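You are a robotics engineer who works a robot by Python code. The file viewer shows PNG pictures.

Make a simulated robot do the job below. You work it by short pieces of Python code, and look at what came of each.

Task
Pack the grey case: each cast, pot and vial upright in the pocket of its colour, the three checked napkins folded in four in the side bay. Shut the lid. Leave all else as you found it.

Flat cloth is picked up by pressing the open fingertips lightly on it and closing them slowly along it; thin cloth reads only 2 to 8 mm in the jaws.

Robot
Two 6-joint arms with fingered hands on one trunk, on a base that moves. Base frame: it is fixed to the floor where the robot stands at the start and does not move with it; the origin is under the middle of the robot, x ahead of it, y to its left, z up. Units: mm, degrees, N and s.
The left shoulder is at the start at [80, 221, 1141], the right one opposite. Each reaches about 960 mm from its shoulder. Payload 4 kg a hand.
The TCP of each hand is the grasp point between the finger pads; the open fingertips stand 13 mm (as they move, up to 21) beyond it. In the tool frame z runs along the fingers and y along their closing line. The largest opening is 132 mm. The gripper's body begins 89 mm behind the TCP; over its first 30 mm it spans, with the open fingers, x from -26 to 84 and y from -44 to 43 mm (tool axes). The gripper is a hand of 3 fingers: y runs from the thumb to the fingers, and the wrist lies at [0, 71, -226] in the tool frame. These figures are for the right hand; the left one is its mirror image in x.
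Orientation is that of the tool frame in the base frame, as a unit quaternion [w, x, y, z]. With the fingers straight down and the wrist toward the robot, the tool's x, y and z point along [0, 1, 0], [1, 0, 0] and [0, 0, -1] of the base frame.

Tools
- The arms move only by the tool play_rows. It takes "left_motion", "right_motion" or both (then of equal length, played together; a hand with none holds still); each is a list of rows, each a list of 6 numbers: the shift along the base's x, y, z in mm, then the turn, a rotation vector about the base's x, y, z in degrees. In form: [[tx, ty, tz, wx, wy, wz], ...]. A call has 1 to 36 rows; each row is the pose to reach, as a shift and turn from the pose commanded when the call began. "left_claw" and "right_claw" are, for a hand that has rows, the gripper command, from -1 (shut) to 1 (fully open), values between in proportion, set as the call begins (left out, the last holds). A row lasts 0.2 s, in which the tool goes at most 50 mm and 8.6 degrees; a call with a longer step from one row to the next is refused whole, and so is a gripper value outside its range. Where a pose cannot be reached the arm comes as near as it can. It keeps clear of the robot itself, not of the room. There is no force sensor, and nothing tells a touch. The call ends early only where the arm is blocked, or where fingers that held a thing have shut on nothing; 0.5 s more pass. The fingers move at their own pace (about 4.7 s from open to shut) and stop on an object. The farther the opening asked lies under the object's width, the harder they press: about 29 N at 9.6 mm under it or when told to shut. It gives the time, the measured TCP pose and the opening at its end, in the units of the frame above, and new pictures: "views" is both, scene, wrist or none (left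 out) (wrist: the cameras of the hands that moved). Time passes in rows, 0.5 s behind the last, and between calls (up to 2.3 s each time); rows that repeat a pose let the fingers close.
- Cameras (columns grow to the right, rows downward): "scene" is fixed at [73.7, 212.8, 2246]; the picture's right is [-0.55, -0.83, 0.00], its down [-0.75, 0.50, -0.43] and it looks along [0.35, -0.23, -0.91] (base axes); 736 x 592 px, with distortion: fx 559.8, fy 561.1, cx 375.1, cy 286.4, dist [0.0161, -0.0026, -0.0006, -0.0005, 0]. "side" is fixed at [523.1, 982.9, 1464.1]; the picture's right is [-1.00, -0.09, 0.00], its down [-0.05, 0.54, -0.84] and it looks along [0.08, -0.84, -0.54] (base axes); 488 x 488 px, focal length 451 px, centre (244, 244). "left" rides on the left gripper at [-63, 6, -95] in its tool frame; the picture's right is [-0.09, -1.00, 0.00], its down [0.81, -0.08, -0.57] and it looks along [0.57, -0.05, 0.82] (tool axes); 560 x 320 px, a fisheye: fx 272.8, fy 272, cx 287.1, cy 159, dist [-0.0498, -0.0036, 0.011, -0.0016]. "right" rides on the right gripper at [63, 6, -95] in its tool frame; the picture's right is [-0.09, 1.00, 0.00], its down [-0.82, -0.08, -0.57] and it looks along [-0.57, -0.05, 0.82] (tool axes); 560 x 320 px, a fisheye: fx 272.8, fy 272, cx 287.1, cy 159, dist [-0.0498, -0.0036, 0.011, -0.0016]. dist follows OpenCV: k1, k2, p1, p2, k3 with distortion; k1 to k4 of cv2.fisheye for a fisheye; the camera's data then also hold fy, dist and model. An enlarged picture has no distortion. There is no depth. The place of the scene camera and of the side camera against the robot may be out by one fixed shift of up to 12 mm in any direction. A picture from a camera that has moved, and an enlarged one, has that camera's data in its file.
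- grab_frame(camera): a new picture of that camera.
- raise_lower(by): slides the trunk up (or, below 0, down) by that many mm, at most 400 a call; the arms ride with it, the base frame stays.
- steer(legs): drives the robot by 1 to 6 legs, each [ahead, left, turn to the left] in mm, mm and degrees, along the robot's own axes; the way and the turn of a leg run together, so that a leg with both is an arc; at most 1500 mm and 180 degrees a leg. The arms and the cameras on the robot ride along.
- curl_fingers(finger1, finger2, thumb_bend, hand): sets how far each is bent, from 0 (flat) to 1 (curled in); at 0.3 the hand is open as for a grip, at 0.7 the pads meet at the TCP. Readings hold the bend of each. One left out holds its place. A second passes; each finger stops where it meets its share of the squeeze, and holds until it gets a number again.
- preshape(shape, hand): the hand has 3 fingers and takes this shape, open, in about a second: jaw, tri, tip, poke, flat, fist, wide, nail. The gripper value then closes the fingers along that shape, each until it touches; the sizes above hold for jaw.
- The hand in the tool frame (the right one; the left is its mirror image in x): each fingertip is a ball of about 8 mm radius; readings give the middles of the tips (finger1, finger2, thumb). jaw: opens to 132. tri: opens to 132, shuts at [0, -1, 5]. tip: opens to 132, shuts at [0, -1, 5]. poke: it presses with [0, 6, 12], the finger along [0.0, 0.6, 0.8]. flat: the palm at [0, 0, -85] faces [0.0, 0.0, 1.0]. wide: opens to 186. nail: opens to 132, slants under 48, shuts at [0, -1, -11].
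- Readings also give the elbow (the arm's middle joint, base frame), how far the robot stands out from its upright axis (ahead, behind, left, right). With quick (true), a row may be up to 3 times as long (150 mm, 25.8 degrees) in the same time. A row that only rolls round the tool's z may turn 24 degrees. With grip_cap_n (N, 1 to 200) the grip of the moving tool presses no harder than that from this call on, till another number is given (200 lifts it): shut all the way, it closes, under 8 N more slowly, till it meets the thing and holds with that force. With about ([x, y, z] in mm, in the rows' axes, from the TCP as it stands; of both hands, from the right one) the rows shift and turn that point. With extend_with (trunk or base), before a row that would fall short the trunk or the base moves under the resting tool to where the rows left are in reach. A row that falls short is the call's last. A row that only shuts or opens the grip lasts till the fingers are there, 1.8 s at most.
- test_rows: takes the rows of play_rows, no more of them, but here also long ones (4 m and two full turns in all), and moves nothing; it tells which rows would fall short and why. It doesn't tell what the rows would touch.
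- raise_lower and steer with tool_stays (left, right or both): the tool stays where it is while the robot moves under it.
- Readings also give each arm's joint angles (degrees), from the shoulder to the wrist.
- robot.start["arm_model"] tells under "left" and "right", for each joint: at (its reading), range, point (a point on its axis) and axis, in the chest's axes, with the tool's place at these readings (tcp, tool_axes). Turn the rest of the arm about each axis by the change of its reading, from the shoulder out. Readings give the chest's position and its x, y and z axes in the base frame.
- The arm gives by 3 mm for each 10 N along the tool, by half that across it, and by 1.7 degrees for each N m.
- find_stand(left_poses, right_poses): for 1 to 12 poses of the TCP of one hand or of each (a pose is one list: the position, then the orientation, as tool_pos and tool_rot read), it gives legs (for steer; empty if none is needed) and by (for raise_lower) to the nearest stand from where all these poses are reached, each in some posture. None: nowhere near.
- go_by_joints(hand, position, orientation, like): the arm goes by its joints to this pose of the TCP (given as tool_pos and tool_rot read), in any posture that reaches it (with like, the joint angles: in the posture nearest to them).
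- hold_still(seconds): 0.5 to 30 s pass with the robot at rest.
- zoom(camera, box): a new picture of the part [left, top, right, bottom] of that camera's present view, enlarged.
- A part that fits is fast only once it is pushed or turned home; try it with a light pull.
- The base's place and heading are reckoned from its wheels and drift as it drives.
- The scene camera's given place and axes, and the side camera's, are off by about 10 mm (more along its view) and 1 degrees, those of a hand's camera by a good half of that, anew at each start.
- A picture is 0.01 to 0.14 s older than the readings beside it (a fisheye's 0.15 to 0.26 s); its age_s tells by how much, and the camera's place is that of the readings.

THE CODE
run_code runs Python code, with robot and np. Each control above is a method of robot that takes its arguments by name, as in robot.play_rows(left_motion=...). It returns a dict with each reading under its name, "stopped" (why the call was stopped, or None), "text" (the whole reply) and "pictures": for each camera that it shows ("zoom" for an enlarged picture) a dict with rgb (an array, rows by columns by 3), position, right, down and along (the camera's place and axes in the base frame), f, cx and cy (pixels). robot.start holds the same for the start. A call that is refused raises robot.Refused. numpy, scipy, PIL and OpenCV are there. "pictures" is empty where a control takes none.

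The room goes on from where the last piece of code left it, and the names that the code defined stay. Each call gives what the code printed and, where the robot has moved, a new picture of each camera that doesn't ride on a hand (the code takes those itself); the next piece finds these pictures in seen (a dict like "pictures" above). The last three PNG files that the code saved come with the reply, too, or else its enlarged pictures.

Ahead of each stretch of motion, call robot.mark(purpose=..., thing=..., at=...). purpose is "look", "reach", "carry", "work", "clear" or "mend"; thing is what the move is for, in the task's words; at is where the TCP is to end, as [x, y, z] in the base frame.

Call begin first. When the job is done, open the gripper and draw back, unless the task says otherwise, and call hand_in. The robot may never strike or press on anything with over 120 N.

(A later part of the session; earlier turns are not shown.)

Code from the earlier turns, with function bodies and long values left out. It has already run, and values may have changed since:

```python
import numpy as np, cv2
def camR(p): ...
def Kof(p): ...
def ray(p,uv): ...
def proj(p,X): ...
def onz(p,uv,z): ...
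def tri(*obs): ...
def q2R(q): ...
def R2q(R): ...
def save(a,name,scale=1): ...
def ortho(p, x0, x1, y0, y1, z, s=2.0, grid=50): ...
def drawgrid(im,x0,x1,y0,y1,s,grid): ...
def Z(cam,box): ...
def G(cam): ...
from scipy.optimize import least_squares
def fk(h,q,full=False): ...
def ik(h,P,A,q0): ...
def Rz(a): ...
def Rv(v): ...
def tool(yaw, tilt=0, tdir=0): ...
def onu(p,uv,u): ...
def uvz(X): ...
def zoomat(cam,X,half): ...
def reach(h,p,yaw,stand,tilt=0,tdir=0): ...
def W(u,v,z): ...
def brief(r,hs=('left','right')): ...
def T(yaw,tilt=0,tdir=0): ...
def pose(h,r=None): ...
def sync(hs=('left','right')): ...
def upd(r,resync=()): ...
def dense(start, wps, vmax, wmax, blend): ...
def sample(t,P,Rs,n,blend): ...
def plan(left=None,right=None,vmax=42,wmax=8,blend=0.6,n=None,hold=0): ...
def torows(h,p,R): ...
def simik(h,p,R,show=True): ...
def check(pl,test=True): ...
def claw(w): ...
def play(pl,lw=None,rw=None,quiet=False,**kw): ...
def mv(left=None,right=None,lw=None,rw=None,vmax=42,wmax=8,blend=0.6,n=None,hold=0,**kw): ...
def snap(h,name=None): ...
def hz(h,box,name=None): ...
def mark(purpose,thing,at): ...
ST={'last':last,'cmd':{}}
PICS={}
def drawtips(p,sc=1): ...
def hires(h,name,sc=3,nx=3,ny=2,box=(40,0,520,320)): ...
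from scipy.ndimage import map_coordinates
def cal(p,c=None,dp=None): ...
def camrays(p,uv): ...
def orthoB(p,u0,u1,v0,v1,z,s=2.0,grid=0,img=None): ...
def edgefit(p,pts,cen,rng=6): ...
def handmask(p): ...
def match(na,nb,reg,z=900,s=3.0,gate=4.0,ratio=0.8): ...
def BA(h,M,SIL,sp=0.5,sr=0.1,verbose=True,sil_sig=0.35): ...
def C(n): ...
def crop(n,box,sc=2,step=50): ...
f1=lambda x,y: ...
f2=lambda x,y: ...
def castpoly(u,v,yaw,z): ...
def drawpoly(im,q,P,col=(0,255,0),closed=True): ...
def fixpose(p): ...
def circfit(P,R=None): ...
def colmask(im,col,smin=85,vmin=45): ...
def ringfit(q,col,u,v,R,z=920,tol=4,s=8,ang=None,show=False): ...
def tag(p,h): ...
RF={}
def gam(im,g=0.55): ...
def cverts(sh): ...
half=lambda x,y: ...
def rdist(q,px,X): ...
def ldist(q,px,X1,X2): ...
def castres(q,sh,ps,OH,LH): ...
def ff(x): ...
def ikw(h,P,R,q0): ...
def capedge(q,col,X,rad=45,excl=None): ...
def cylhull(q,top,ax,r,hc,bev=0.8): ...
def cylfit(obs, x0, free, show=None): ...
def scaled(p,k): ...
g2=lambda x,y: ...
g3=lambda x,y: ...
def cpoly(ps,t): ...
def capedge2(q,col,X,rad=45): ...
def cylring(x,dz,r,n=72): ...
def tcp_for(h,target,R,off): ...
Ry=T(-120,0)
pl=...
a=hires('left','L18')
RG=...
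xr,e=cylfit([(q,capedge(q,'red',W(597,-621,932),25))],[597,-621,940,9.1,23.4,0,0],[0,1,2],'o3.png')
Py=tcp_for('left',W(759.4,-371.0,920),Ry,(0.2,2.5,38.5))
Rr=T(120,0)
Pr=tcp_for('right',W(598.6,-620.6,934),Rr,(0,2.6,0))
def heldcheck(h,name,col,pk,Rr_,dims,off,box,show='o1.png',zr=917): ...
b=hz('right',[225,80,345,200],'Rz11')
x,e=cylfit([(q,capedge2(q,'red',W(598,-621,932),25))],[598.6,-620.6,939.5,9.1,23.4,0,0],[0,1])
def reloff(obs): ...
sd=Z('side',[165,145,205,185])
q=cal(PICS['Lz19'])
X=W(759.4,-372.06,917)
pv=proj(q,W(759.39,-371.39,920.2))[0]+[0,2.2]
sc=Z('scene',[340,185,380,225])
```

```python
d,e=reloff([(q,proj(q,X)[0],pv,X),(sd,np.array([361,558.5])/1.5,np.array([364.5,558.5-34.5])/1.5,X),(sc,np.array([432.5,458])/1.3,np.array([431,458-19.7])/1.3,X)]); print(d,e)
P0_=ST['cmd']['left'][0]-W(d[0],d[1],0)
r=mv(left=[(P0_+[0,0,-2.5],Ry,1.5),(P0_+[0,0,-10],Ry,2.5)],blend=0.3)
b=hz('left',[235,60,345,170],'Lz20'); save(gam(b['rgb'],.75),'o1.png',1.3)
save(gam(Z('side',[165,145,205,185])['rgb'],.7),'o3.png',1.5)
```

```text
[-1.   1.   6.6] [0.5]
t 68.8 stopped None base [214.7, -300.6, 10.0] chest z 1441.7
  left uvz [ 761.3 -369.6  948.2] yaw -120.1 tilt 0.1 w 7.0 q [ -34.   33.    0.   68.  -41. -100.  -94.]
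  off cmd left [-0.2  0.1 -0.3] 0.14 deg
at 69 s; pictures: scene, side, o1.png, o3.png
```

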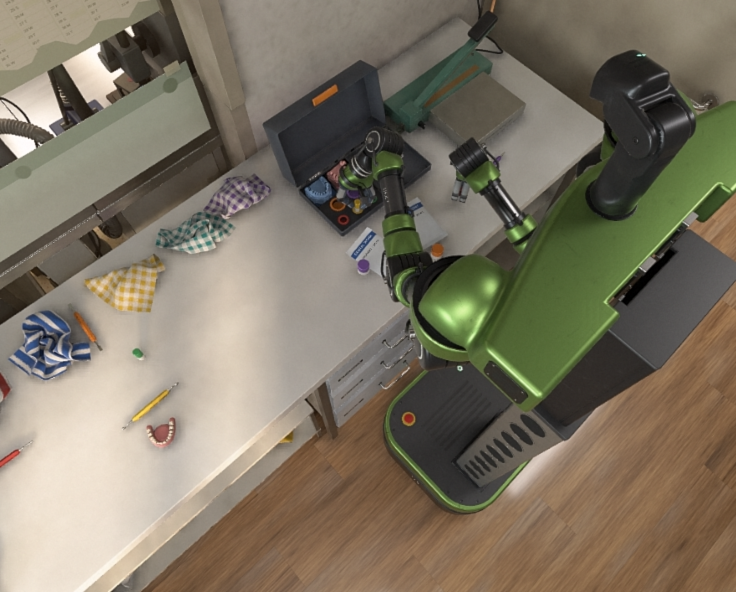

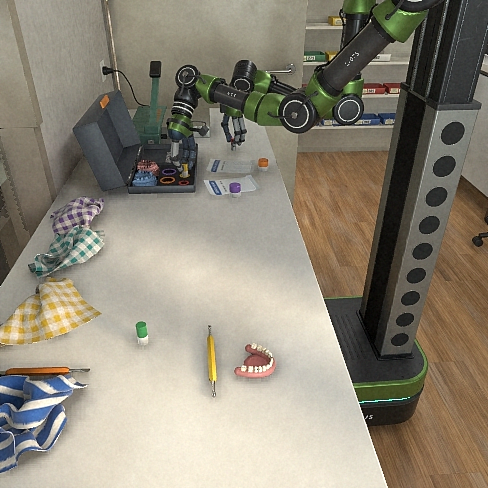

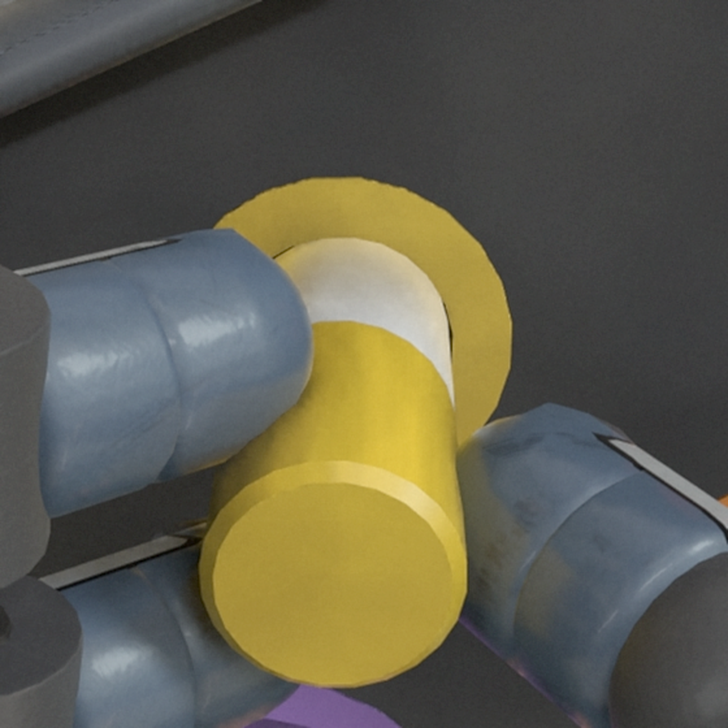

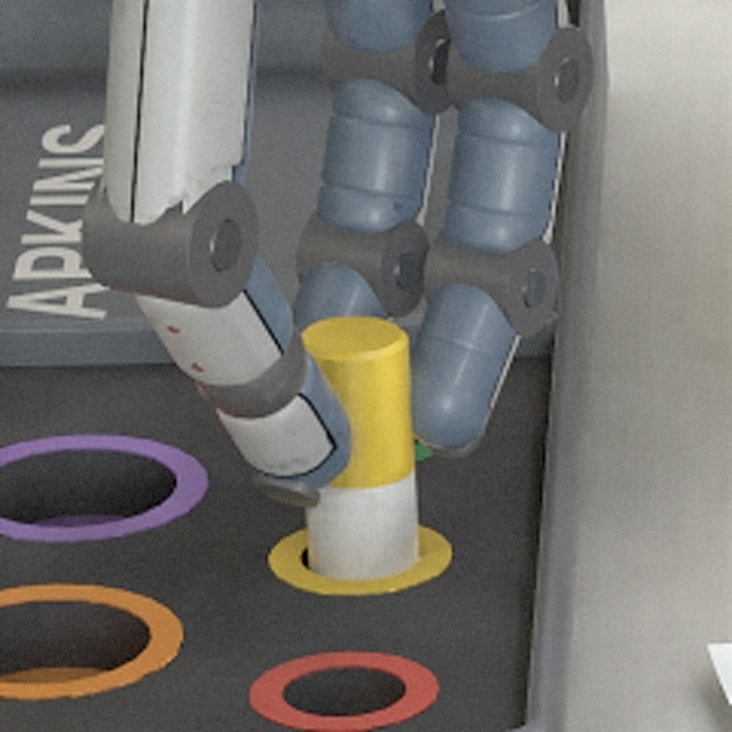

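```python
P1=ST['cmd']['left'][0]+W(0.4,-0.2,-13)
r=mv(left=[(P1,Ry,3)],right=[ST['cmd']['right']],rw=0,grip_cap_n=6,blend=0.3)
b=hz('left',[235,60,345,170],'Lz21'); save(gam(b['rgb'],.75),'o1.png',1.0)
if abs(pose('left')[0][2]-P1[2])<1.5:
    mark('clear','yellow vial',P1+[0,0,45])
    r=mv(left=[ST['cmd']['left']],lw=24,n=2)
save(gam(Z('side',[165,145,205,185])['rgb'],.7),'o2.png',1.5)
b=hz('right',[225,80,345,200],'Rz12'); save(np.hstack([PICS['Rz11']['rgb'],b['rgb']]),'o3.png',1.4); print(r['right_gripper_width'],r['right_fingertips'])
```

```text
t 70.1 stopped None base [214.7, -300.6, 10.0] chest z 1441.8
  left uvz [ 761.9 -369.6  938.3] yaw -120.1 tilt 0.2 w 7.4 q [-34.  33.   0.  66. -40. -99. -93.]
  right uvz [ 599.2 -623.1  934.3] yaw 120.4 tilt 0.4 w 9.1 q [   2.   -8.    0.  120.  -33.  -89. -128.]
  off cmd left [0.  0.3 2.8] 0.24 deg
  off cmd right [-0.7 -0.3  0.3] 0.56 deg
9.1 [[12.3, 14.4, 5.2], [-12.0, 12.5, 5.5], [-0.6, -11.8, 4.0]]
at 70 s; pictures: scene, side, o1.png, o2.png, o3.png
```

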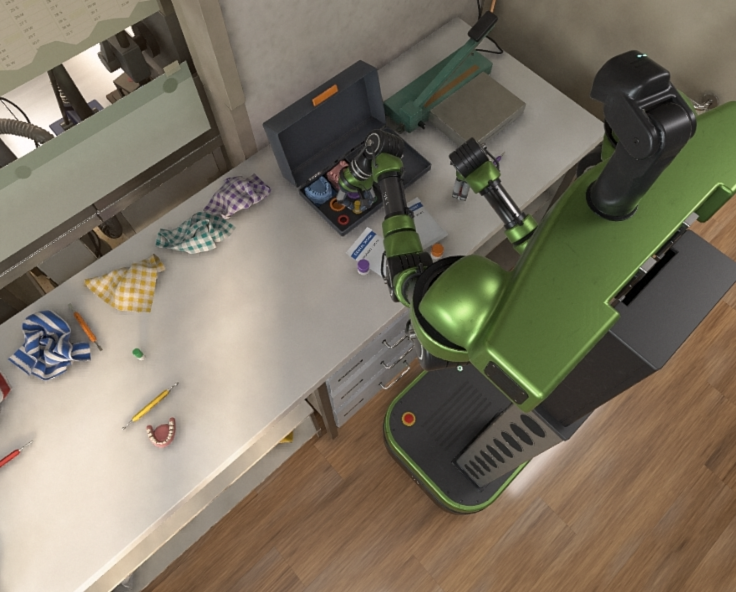

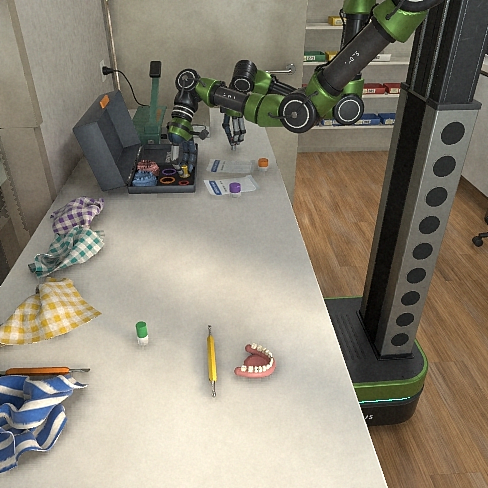

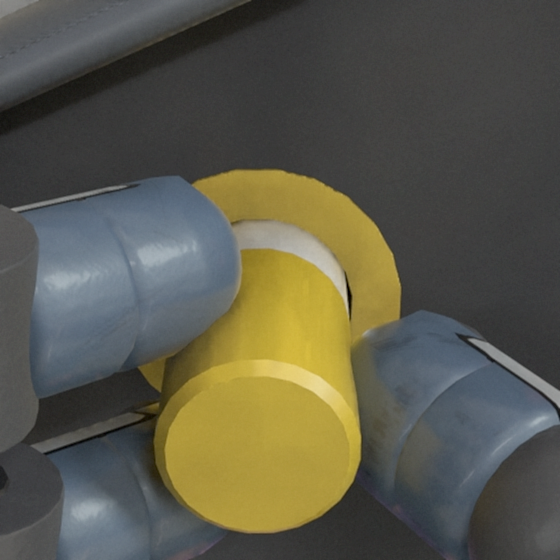

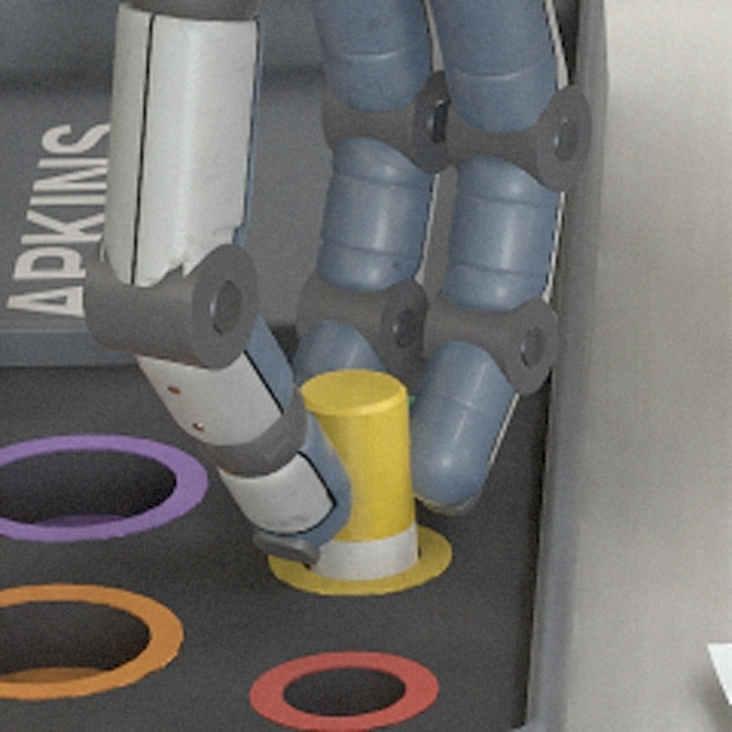

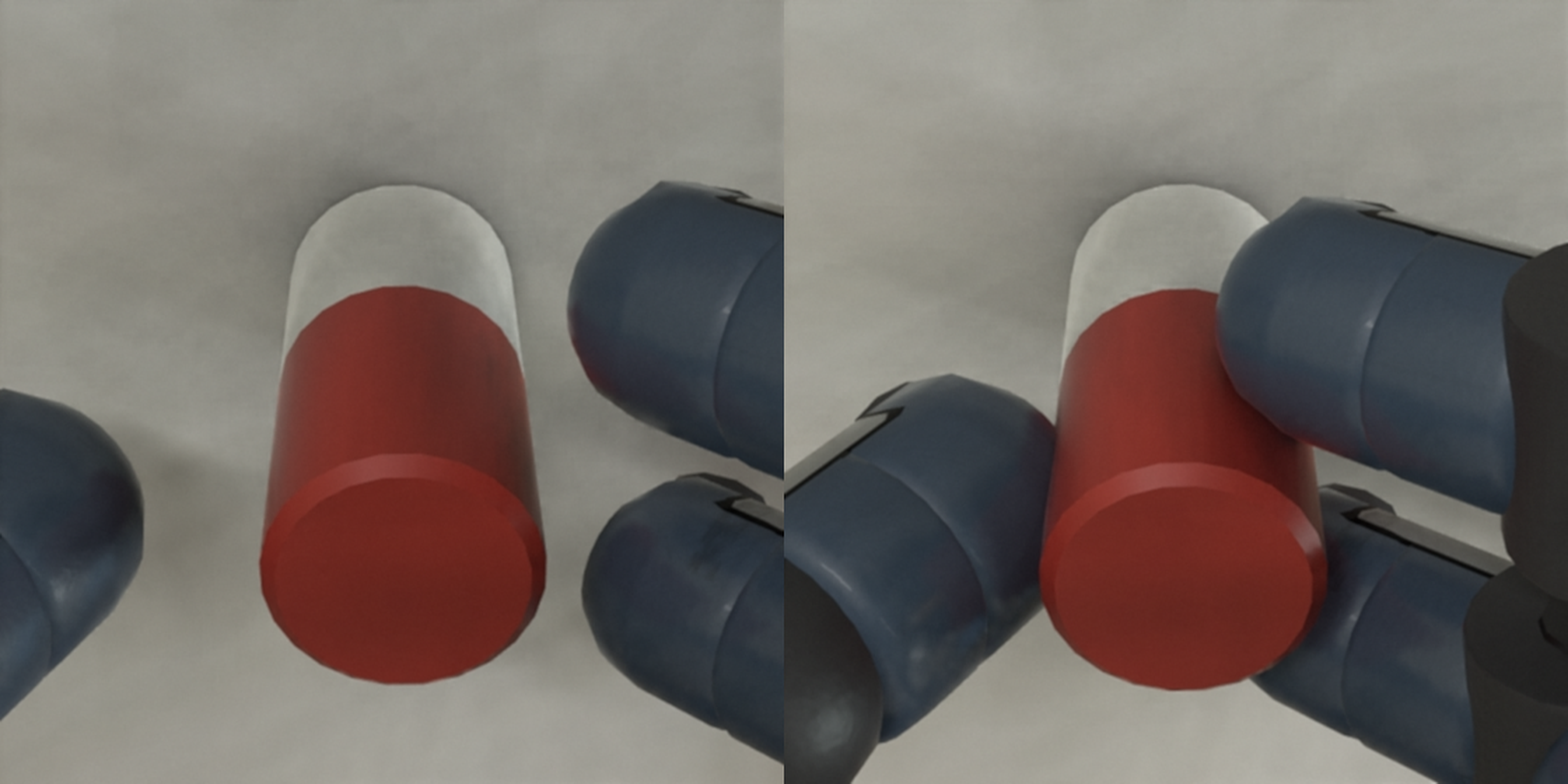

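```python
mark('clear','yellow vial',P1+[0,0,50])
r=mv(left=[(P1+[0,0,3],Ry,2)],lw=26,n=3,blend=0)
xg=(808.6,308.0)
Rr2=T(115,0); Pr2=tcp_for('right',W(760.3,-317.6,934),Rr2,(-0.4,2.7,37.7))
pl=plan(left=[(P1+[0,0,52],Ry,16),(W(765,-250,1010),T(-120,0)),(W(785,200,1010),T(-112,0)),(W(xg[0]-2,xg[1]-2,970),T(-110,0),25)],
        right=[(W(599.9,-622.8,975),Rr,9),(W(620,-600,1000),T(120,0),14),(W(735,-370,1000),T(116,0),32),(Pr2,Rr2,18)]); check(pl)
print(np.round([np.linalg.norm(a-b) for a,b in zip(pl['left'][0],pl['right'][0])]))
```

```text
t 71.3 stopped None base [214.7, -300.6, 10.0] chest z 1441.7
  left uvz [ 761.6 -370.   938.1] yaw -120.1 tilt 0.1 w 25.8 q [-34.  33.   0.  66. -40. -99. -93.]
  off cmd left [-0.3 -0.  -0.4] 0.14 deg
left rows 22 maxerr 0 at 21 min [ -34.   23.    0.   46.  -42. -105. -140.] max [ 32.  47.   0.  95. -25. -62. -95.] end [  32.   47.    0.   46.  -26.  -62. -137.]
right rows 22 maxerr 0 at 0 min [ -31.   -7.    0.   74.  -43. -110. -132.] max [  2.  32.   0. 125. -33. -90. -95.] end [ -31.   32.    0.   74.  -42. -106.  -95.]
every row is in reach
left fingertips at the last pose, as now bent (base frame): [[730.0, 415.0, 964.0], [754.0, 410.0, 965.0], [750.0, 455.0, 966.0]]
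right fingertips at the last pose, as now bent (base frame): [[785.0, -188.0, 967.0], [806.0, -176.0, 967.0], [810.0, -203.0, 968.0]]
[301. 301. 307. 331. 365. 396. 425. 454. 476. 490. 503. 516. 529. 543. 557. 572. 584. 591. 598. 608. 618. 628.]
at 71 s; pictures: scene, side
```

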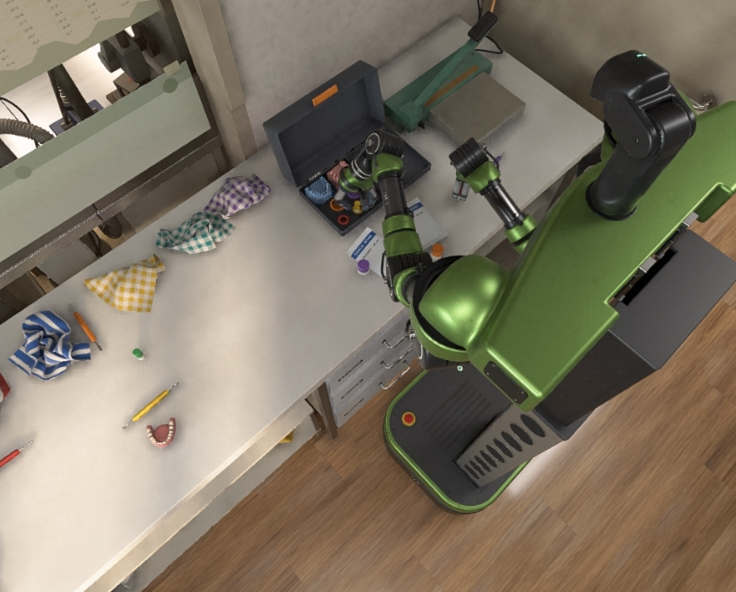

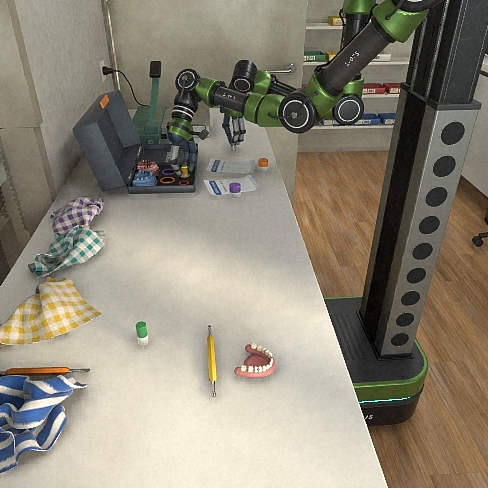

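```python
mark('carry','red vial',W(761,-320,938))
r=play(pl,lw=44)
a=hires('right','R13'); save(gam(a['rgb'],.7),'o1.png',.75); q=cal(a)
ST['dbg']=[]
for col in ('red','orange','purple'):
    f=ringfit(q,col,*RG[col],z=917,tol=4,show=True)
    if f: print(col,np.round(f['uv'],2).tolist(),round(f['R'],2),f['n'])
b=hz('right',[225,80,345,200],'Rz13'); q=cal(b); t=uvz(b['tp']+b['tR']@[0,3,-5])
y,e=cylfit([(q,capedge2(q,'red',b['tp'],22))],[*t,9.1,23.4,0,0],[0,1,2,5,6]); print(y,e,'tool',(W(*y[:3])-b['tp'])@b['tR'], 'bottom tool',(cylring(y,43,9)[1]-b['tp'])@b['tR'])
im=gam(q['rgb'],.75).copy()
for dz in (0.8,42.2): drawpoly(im,q,cylring(y,dz,9.05)[0],(0,255,0))
save(im,'o2.png',1.5)
b=hz('left',[220,40,360,180],'Lz22'); q=cal(b); ST['smin']=80
xg,e=cylfit([(q,capedge(q,'green',W(808,308,932),25))],[808,308,939.8,9.1,23.4,0,0],[0,1]); print('green',xg,e)
print(cylfit([(q,capedge(q,'green',W(808,308,932),25))],[808,308,939.8,9.1,23.4,0,0],[0,1,2],'o3.png'))
```

```text
t 77.1 stopped None base [214.7, -300.6, 10.0] chest z 1441.7
  left uvz [806.  305.9 969.5] yaw -110.0 tilt 0.5 w 43.5 q [  32.   46.    0.   48.  -25.  -63. -138.]
  right uvz [ 761.4 -320.4  972.2] yaw 115.2 tilt 0.1 w 9.6 q [ -31.   31.    0.   75.  -42. -106.  -96.]
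  off cmd left [-0.6 -0.1 -0.5] 0.47 deg
  off cmd right [ 0.3 -0.1  0.5] 0.23 deg
red [760.37, -319.95] 15.09 60
orange [809.08, -342.66] 22.15 38
purple [807.96, -404.92] 22.21 79
[ 761.  -317.2  978.2    9.1   23.4    0.5    1.1] 0.06971392524661126 tool [-1.  3. -6.] bottom tool [-0.4  2.4 37. ]
green [809.2 306.8 939.8   9.1  23.4   0.    0. ] 0.180547601520884
(array([810.2, 306.7, 937.8,   9.1,  23.4,   0. ,   0. ]), 0.07374185046585818)
at 77 s; pictures: scene, side, o1.png, o2.png, o3.png
```

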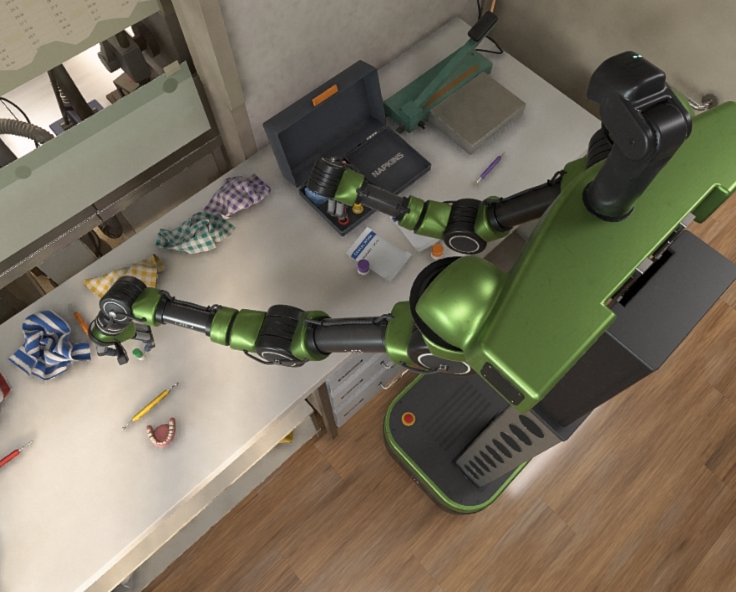

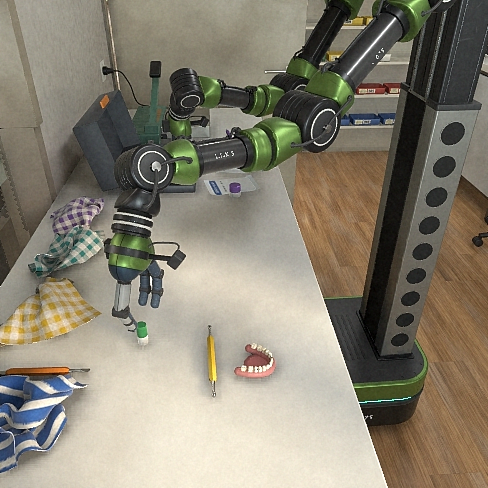

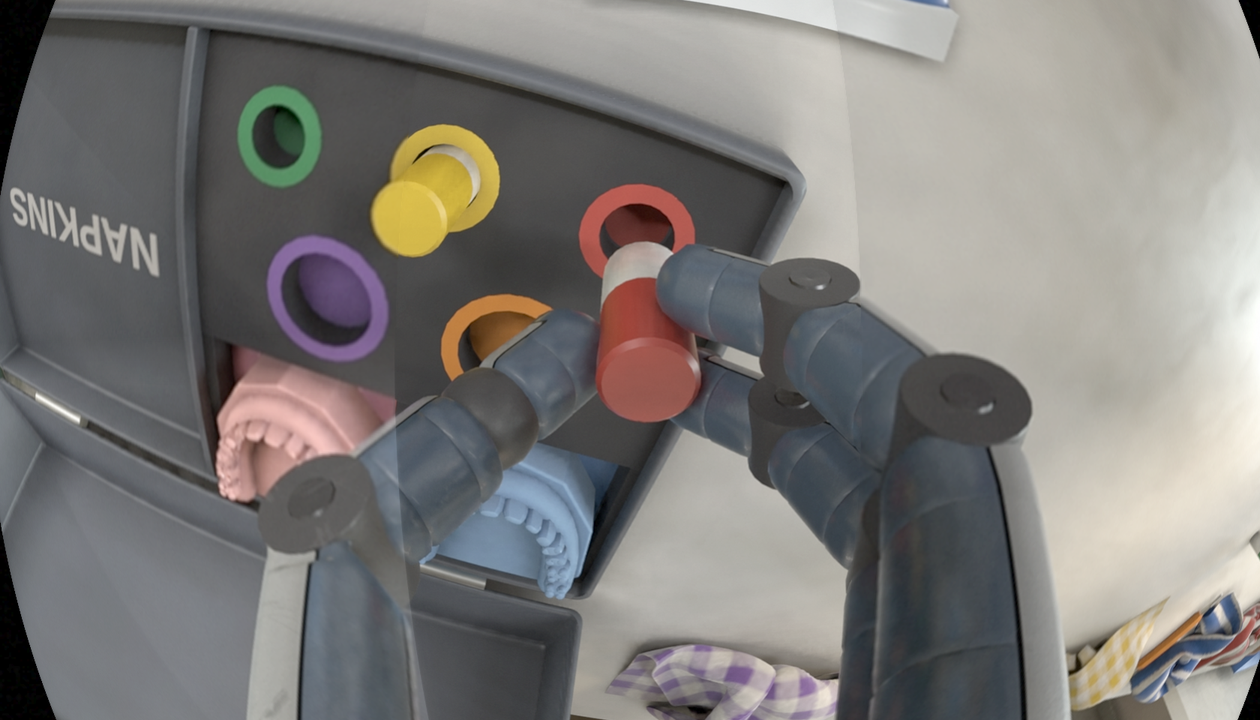

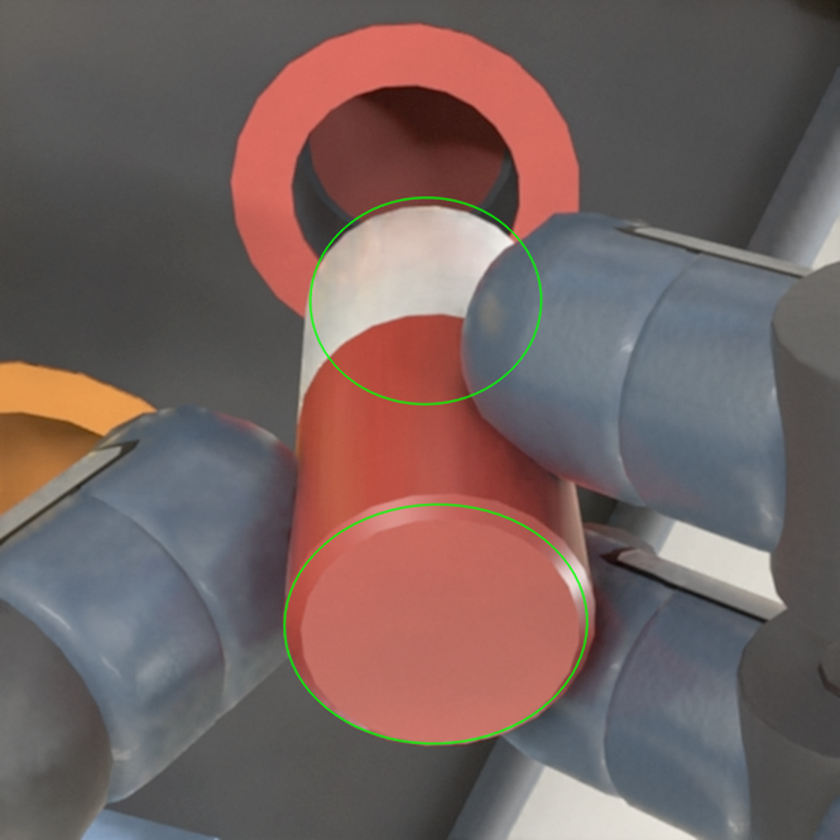

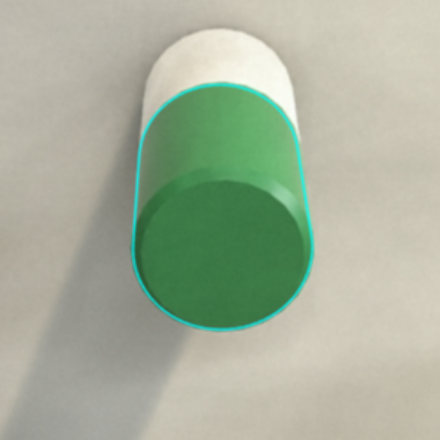

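```python
lib9=r'''
def bottomarc(b,zt,r,xy0,span=(-75,75),rng=1.6):
    # centre (tool frame) of the held thing's lower rim, from the arc that faces the camera
    q=cal(b); g=cv2.GaussianBlur(q['rgb'].astype(np.float32).min(2),(0,0),1.2); sx=1 if b['hand']=='right' else -1; c=np.array(xy0,float)
    for it in range(3):
        pts=[]
        for a in np.radians(np.arange(span[0],span[1]+1,3)):
            d=np.array([sx*np.cos(a),np.sin(a)]); t=np.arange(r-rng,r+rng,0.04); P=c+t[:,None]*d
            px=proj(q,b['tp']+np.c_[P,np.full(len(P),zt)]@b['tR'].T); v=map_coordinates(g,[px[:,1],px[:,0]],order=1); gr=np.gradient(v)
            if v[0]>95 and -gr.min()>0.5: pts.append(P[gr.argmin()])
        pts=np.array(pts); s=least_squares(lambda x:np.hypot(*(pts-x).T)-r,c,loss='cauchy',f_scale=.12); c=s.x
    return np.r_[c,zt],int((abs(s.fun)<.2).sum())
'''
open('lib9.py','w').write(lib9); exec(lib9)
o,n=bottomarc(PICS['Rz13'],34.8,9.05,(-0.5,2.5),(-75,40)); print(o,n)
print('left then',bottomarc(PICS['Lz19'],35.1,9.05,(0,2.5),(-75,30)))
Pr2=tcp_for('right',W(760.4,-320.0,920.3),Rr2,o)-W(0.3,-0.1,0)
Rg=T(-110,0); Pg=tcp_for('left',W(809.5,306.7,934.7),Rg,(0,2.6,0))+W(0.5,0,0)
r=mv(right=[(Pr2,Rr2,3)],left=[(Pg+[0,0,20],Rg,8),(Pg,Rg,5)],lw=30)
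def mouth(h,name,col,pk,RR,r_,zt,box,span):
    b=hz(h,box,name); q=cal(b); o,n=bottomarc(b,zt,r_,ST.get('xy0',(0,2.5)),span); f=ringfit(q,col,pk[0],pk[1],RR,z=917,tol=2.5)
    bot=b['tp']+b['tR']@o; print('ring',np.round(f['uv'],2).tolist(),round(f['R'],2),f['n'],'| rim',np.round(uvz(bot),2).tolist(),'tool',np.round(o,2).tolist(),n,'| off',np.round(uvz(bot)[:2]-f['uv'],2).tolist())
    im=gam(q['rgb'],.75).copy(); x=np.r_[uvz(bot),0,0,0,0]
    drawpoly(im,q,cylring(x,0,r_)[0],(0,255,0)); drawpoly(im,q,cylring(np.r_[f['uv'],917,0,0,0,0],0,f['R'])[0],(0,255,255)); save(im,'o1.png',1.5)
    return q,f,bot
q,f,bot=mouth('right','Rz14','red',(760.4,-320),15,9.05,34.8,[230,70,345,185],(-75,40))
sc=Z('scene',[323,196,363,236]); save(gam(sc['rgb'],.7),'o2.png',1.3)
b=hz('left',[230,70,350,190],'Lz23'); ql=cal(b)
x,e=cylfit([(ql,capedge2(ql,'green',W(809,307,932),25))],[809.5,306.7,939.8,9.1,23.4,0,0],[0,1,2]); print('green',x,e,'tool',(W(*x[:3])-b['tp'])@b['tR'])
```

```text
[-0.5  2.3 34.8] 39
left then (array([-0.5,  2.6, 35.1]), 36)
t 79.6 stopped None base [214.7, -300.6, 10.0] chest z 1441.7
  left uvz [810.4 309.4 934.2] yaw -110.0 tilt 0.5 w 30.6 q [  32.   49.    0.   37.  -28.  -56. -134.]
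  right uvz [ 760.7 -322.1  955.2] yaw 115.2 tilt 0.3 w 9.6 q [ -31.   30.    0.   74.  -41. -104.  -95.]
  off cmd left [-0.4  0.3 -0.5] 0.47 deg
  off cmd right [0.1 0.2 0.1] 0.33 deg
ring [760.3, -319.1] 15.06 49 | rim [760.09, -319.72, 920.4] tool [-0.52, 2.34, 34.8] 39 | off [-0.21, -0.62]
green [809.3 307.7 938.7   9.1  23.4   0.    0. ] 0.10676024976413322 tool [-0.4  2.1 -4.5]
at 80 s; pictures: scene, side, o1.png, o2.png
```

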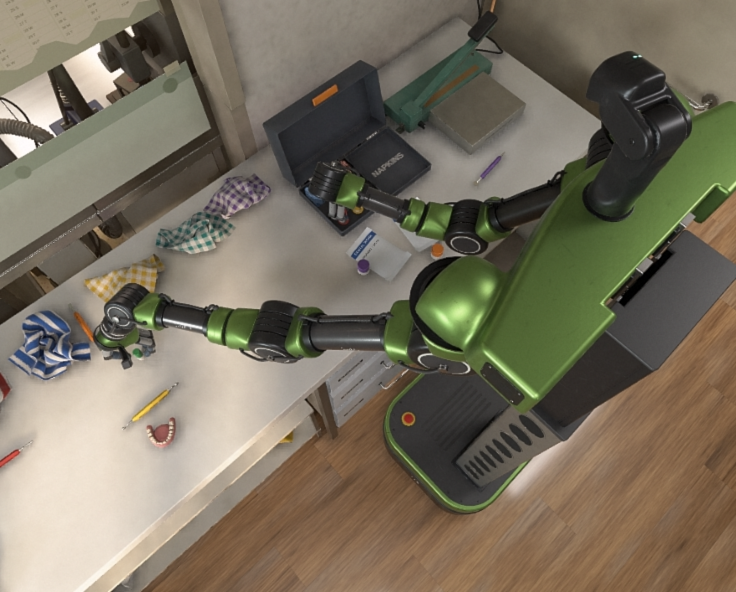

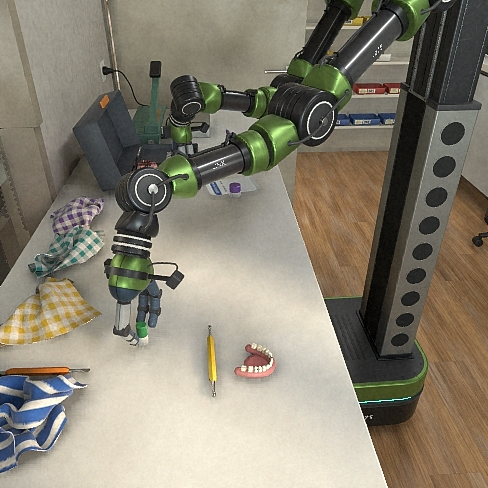

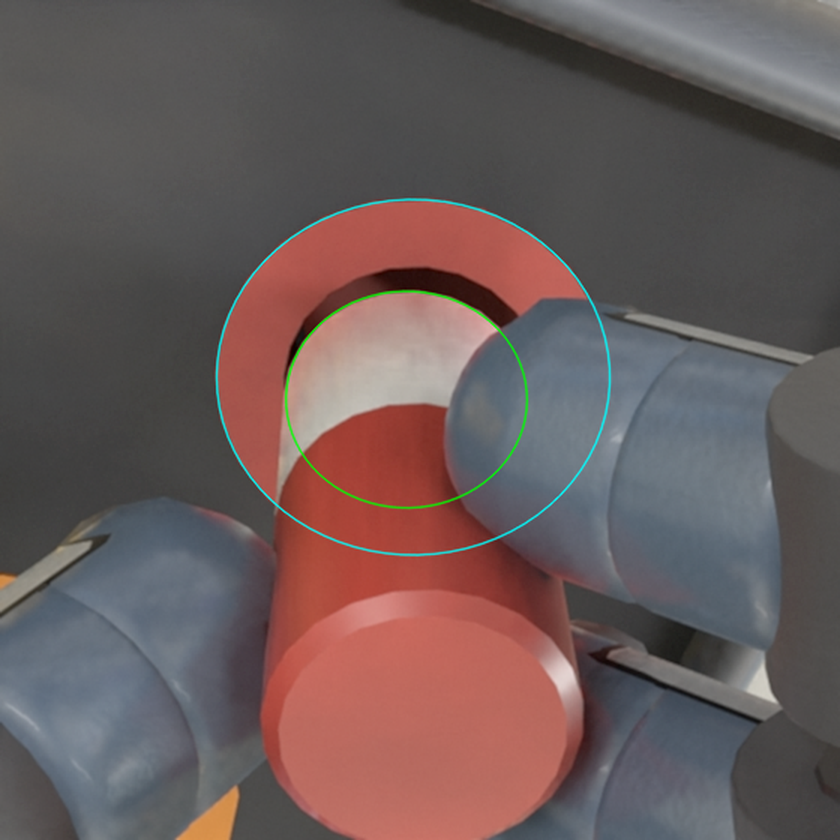

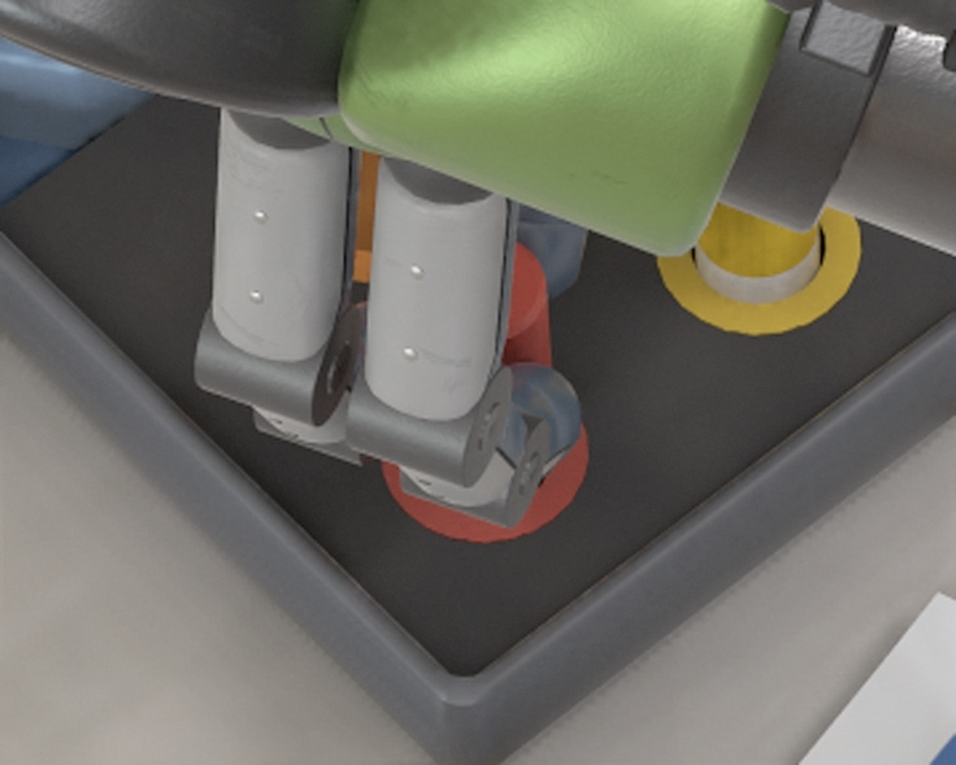

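```python
P0_=ST['cmd']['right'][0]+W(0.2,0.6,0); PL=ST['cmd']['left'][0]+W(0.0,0.4,0)
r=mv(right=[(P0_+[0,0,-1],Rr2,1),(P0_+[0,0,-8],Rr2,2.3)],left=[(PL,Rg,1)],blend=0.3)
b=hz('right',[230,70,345,185],'Rz15'); save(gam(b['rgb'],.75),'o1.png',1.3)
print(np.abs(b['rgb'][400:540,170:380].astype(int)-PICS['Rz14']['rgb'][400:540,170:380]).mean())
```

```text
t 81.0 stopped None base [214.7, -300.6, 10.0] chest z 1441.7
  left uvz [810.2 309.5 934.1] yaw -110.0 tilt 0.5 w 30.6 q [  32.   49.    0.   37.  -28.  -56. -134.]
  right uvz [ 761.7 -321.5  947.3] yaw 115.2 tilt 0.3 w 9.6 q [ -31.   30.    0.   72.  -41. -103.  -94.]
  off cmd left [-0.6 -0.1 -0.6] 0.47 deg
  off cmd right [0.9 0.1 0.2] 0.33 deg
5.481360544217687
at 81 s; pictures: scene, side, o1.png
```

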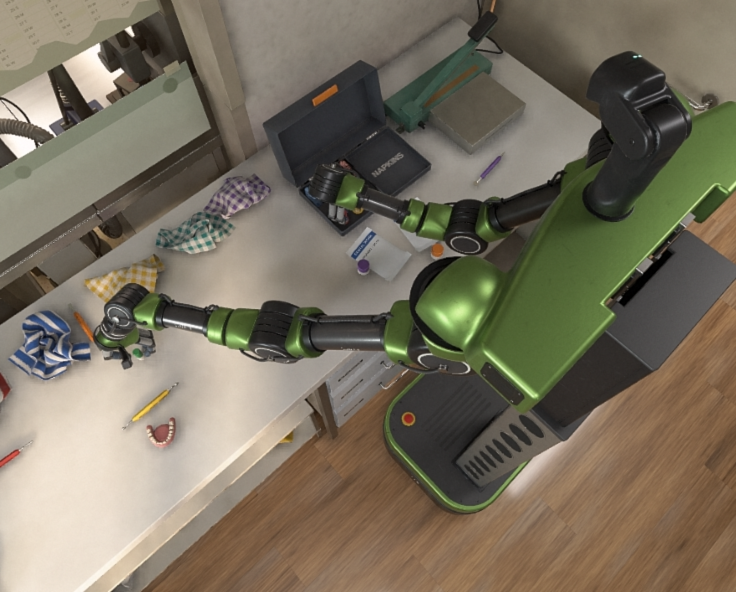

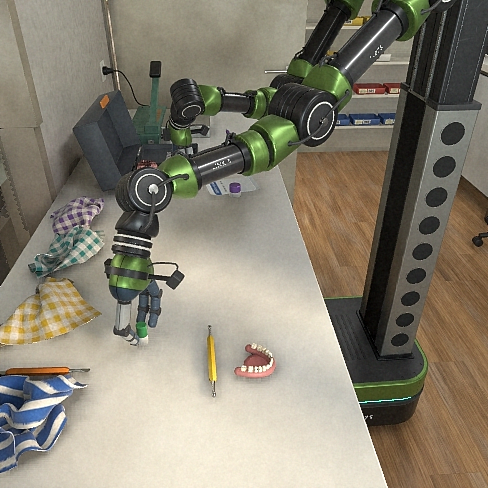

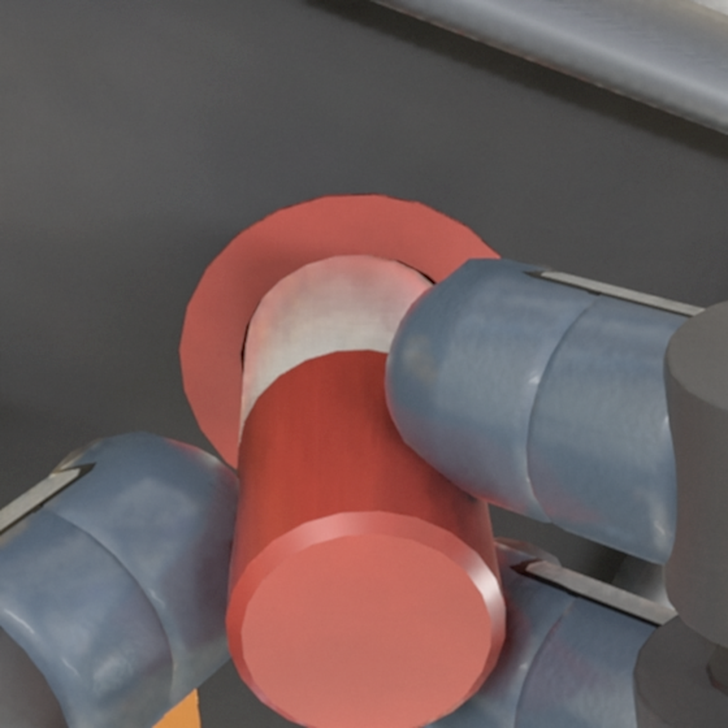

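```python
P1=ST['cmd']['right'][0]+W(-0.3,0,-8.3)
r=mv(right=[(P1,Rr2,2.5)],left=[ST['cmd']['left']],lw=0,grip_cap_n=6,blend=0.3)
if abs(pose('right')[0][2]-P1[2])<1.8:
    mark('clear','red vial',P1+[0,0,50])
    r=mv(right=[ST['cmd']['right']],rw=23,n=2)
b=hz('right',[230,70,345,185],'Rz16'); b2=hz('left',[230,70,350,190],'Lz24'); save(np.hstack([gam(b['rgb'],.75),PICS['Lz23']['rgb'],b2['rgb']]),'o1.png')
print(r['left_gripper_width'])
ST['smin']=55
obs=[(cal(PICS[n]),capedge(cal(PICS[n]),'purple',W(618,-258,925),35)) for n in ('L5','R7')]
xp,e=cylfit(obs,[615,-260,933,16,19,0,0],[0,1,2,3,4],'o3.png'); print('purple',xp,e)
Ro=T(140,0)
pl=plan(right=[(P1+[0,0,45],Rr2,15),(W(700,-360,1005),T(122,0)),(W(560,-430,1000),T(138,0),35),(W(510,-440,965),Ro,20)],left=[(PL+[0,0,35],Rg,10),(W(795,250,1000),T(-113,0),25),(W(775,-60,1000),T(-120,0))]); check(pl)
```

```text
t 82.3 stopped None base [214.7, -300.6, 10.0] chest z 1441.7
  left uvz [810.1 309.8 934.5] yaw -110.0 tilt 0.3 w 9.3 q [  32.   49.    0.   37.  -28.  -56. -134.]
  right uvz [ 760.9 -321.6  938.5] yaw 115.3 tilt 0.1 w 9.6 q [ -31.   30.    0.   71.  -41. -102.  -93.]
  off cmd left [-0.8  0.3 -0.2] 0.34 deg
  off cmd right [ 0.3  0.  -0.3] 0.33 deg
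t 83.9 stopped None base [214.7, -300.6, 10.0] chest z 1441.7
  right uvz [ 760.8 -321.6  938.8] yaw 115.2 tilt 0.1 w 22.9 q [ -31.   30.    0.   71.  -41. -102.  -93.]
  off cmd right [0.3 0.  0. ] 0.23 deg
10.2
purple [ 613.6 -260.9  933.5   15.4   17.9    0.     0. ] 0.22969031298376744
left rows 14 maxerr 0 at 3 min [  -2.   22.    0.   39.  -35.  -94. -142.] max [  32.   49.    0.   95.  -24.  -57. -128.] end [  -2.   22.    0.   95.  -35.  -94. -128.]
right rows 14 maxerr 0 at 4 min [ -36.  -15.    0.   73.  -43. -111. -122.] max [ -31.   31.    0.  132.  -40. -102.  -94.] end [ -36.  -15.    0.  132.  -40. -102. -117.]
every row is in reach
left fingertips at the last pose, as now bent (base frame): [[758.0, 60.0, 995.0], [782.0, 53.0, 995.0], [779.0, 80.0, 996.0]]
right fingertips at the last pose, as now bent (base frame): [[551.0, -352.0, 960.0], [564.0, -332.0, 960.0], [593.0, -362.0, 961.0]]
at 84 s; pictures: scene, side, o1.png, o3.png
```

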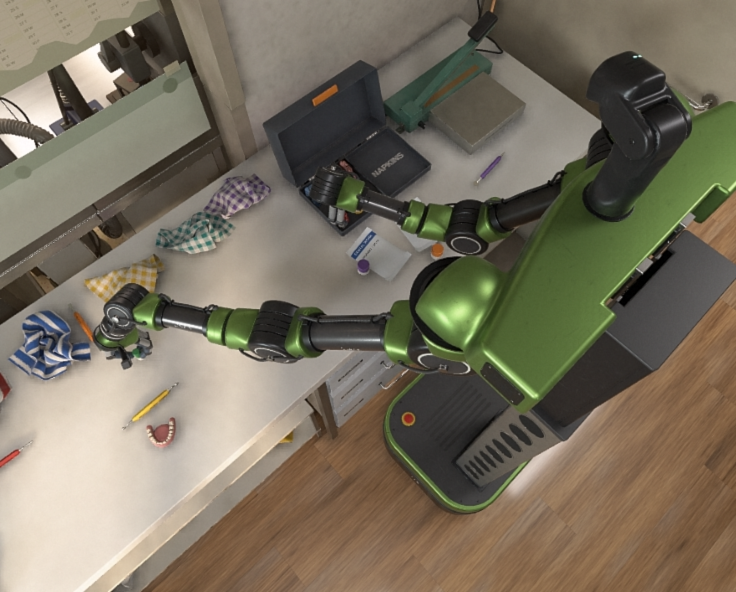

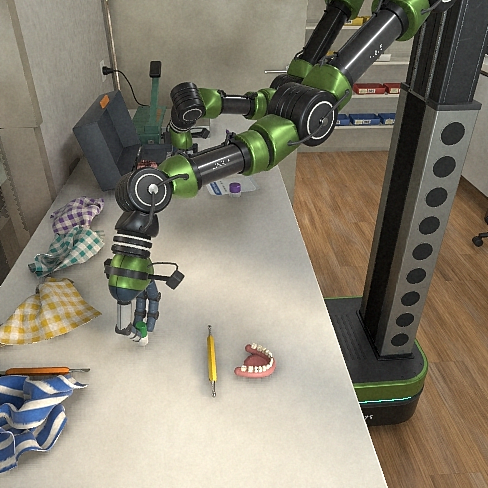

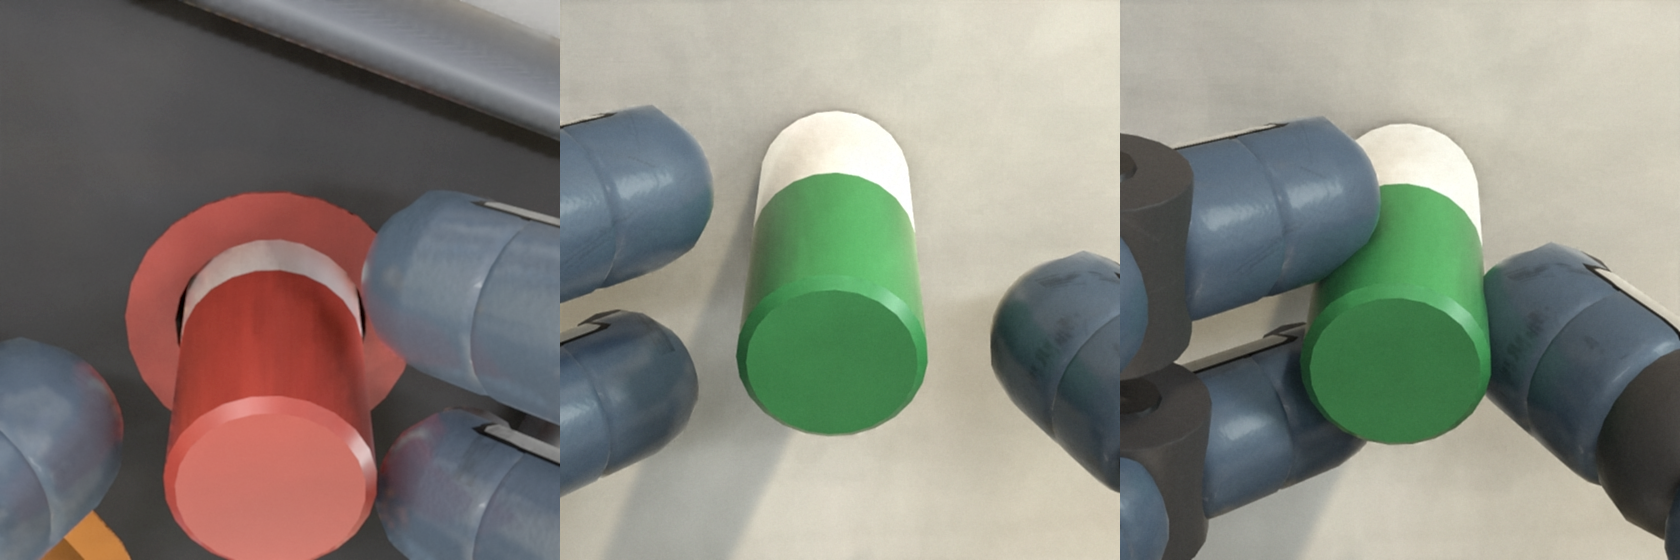

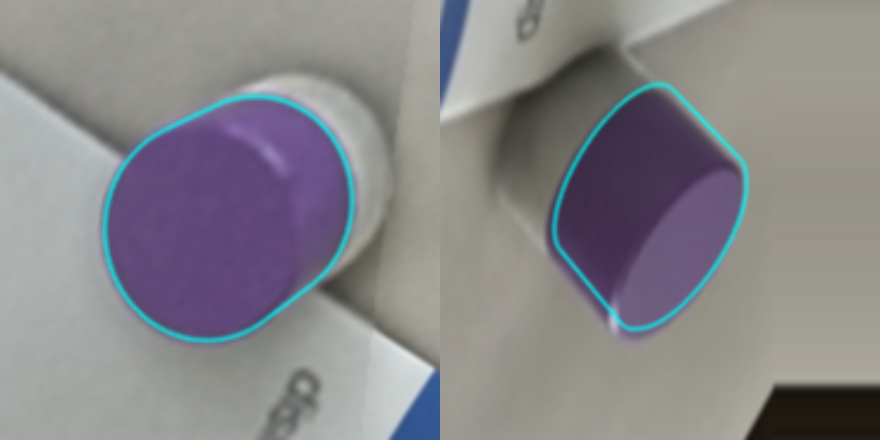

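```python
pl=plan(right=[(P1+[0,0,45],Rr2,15),(W(700,-360,1005),T(122,0)),(W(560,-430,1000),T(138,0),35),(W(510,-440,962),Ro,20)],left=[(PL+[0,0,35],Rg,10),(W(790,260,1000),T(-113,0),25),(W(700,50,1000),T(-120,0))]); check(pl,False)
mark('reach','orange pot',W(513,-439,930))
r=play(pl,rw=56)
b=hz('right',[215,40,365,190],'Rz17'); q=cal(b); ST['smin']=100
obs=[(q,capedge(q,'orange',W(512,-438,925),35))]
x,e=cylfit(obs,[512.5,-438,933.5,15.8,19,0,0],[0,1,3,4],'o1.png'); print(x,e)
obs.append((cal(PICS['R1']),capedge(cal(PICS['R1']),'orange',W(515,-445,925),35)))
xo,e=cylfit(obs,[512.5,-438,933.5,15.8,19,0,0],[0,1,2,3,4]); print(xo,e)
save(gam(Z('side',[120,130,200,210])['rgb'],.7),'o2.png',2)
```

```text
left rows 13 maxerr 0 at 4 min [  12.   13.    0.   38.  -28.  -91. -144.] max [  32.   49.    0.  108.  -24.  -57. -134.] end [  12.   13.    0.  108.  -28.  -91. -141.]
right rows 13 maxerr 0 at 4 min [ -36.  -15.    0.   73.  -43. -110. -122.] max [ -31.   31.    0.  132.  -40. -102.  -94.] end [ -36.  -15.    0.  132.  -40. -102. -117.]
t 87.9 stopped None base [214.7, -300.6, 10.0] chest z 1441.7
  left uvz [ 699.7   50.3 1000.1] yaw -119.7 tilt 0.3 w 10.4 q [  13.   13.    0.  108.  -28.  -91. -141.]
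  right uvz [ 510.3 -440.5  962.1] yaw 140.0 tilt 0.3 w 55.0 q [ -36.  -15.    0.  132.  -40. -102. -117.]
  off cmd left [-0.3  0.3  0.1] 0.43 deg
  off cmd right [ 0.3 -0.5  0.1] 0.26 deg
[ 514.  -438.4  933.5   15.8   19.     0.     0. ] 0.054373145102549564
[ 512.6 -439.6  936.6   15.5   18.5    0.     0. ] 0.08166058453843839
at 88 s; pictures: scene, side, o1.png, o2.png
```

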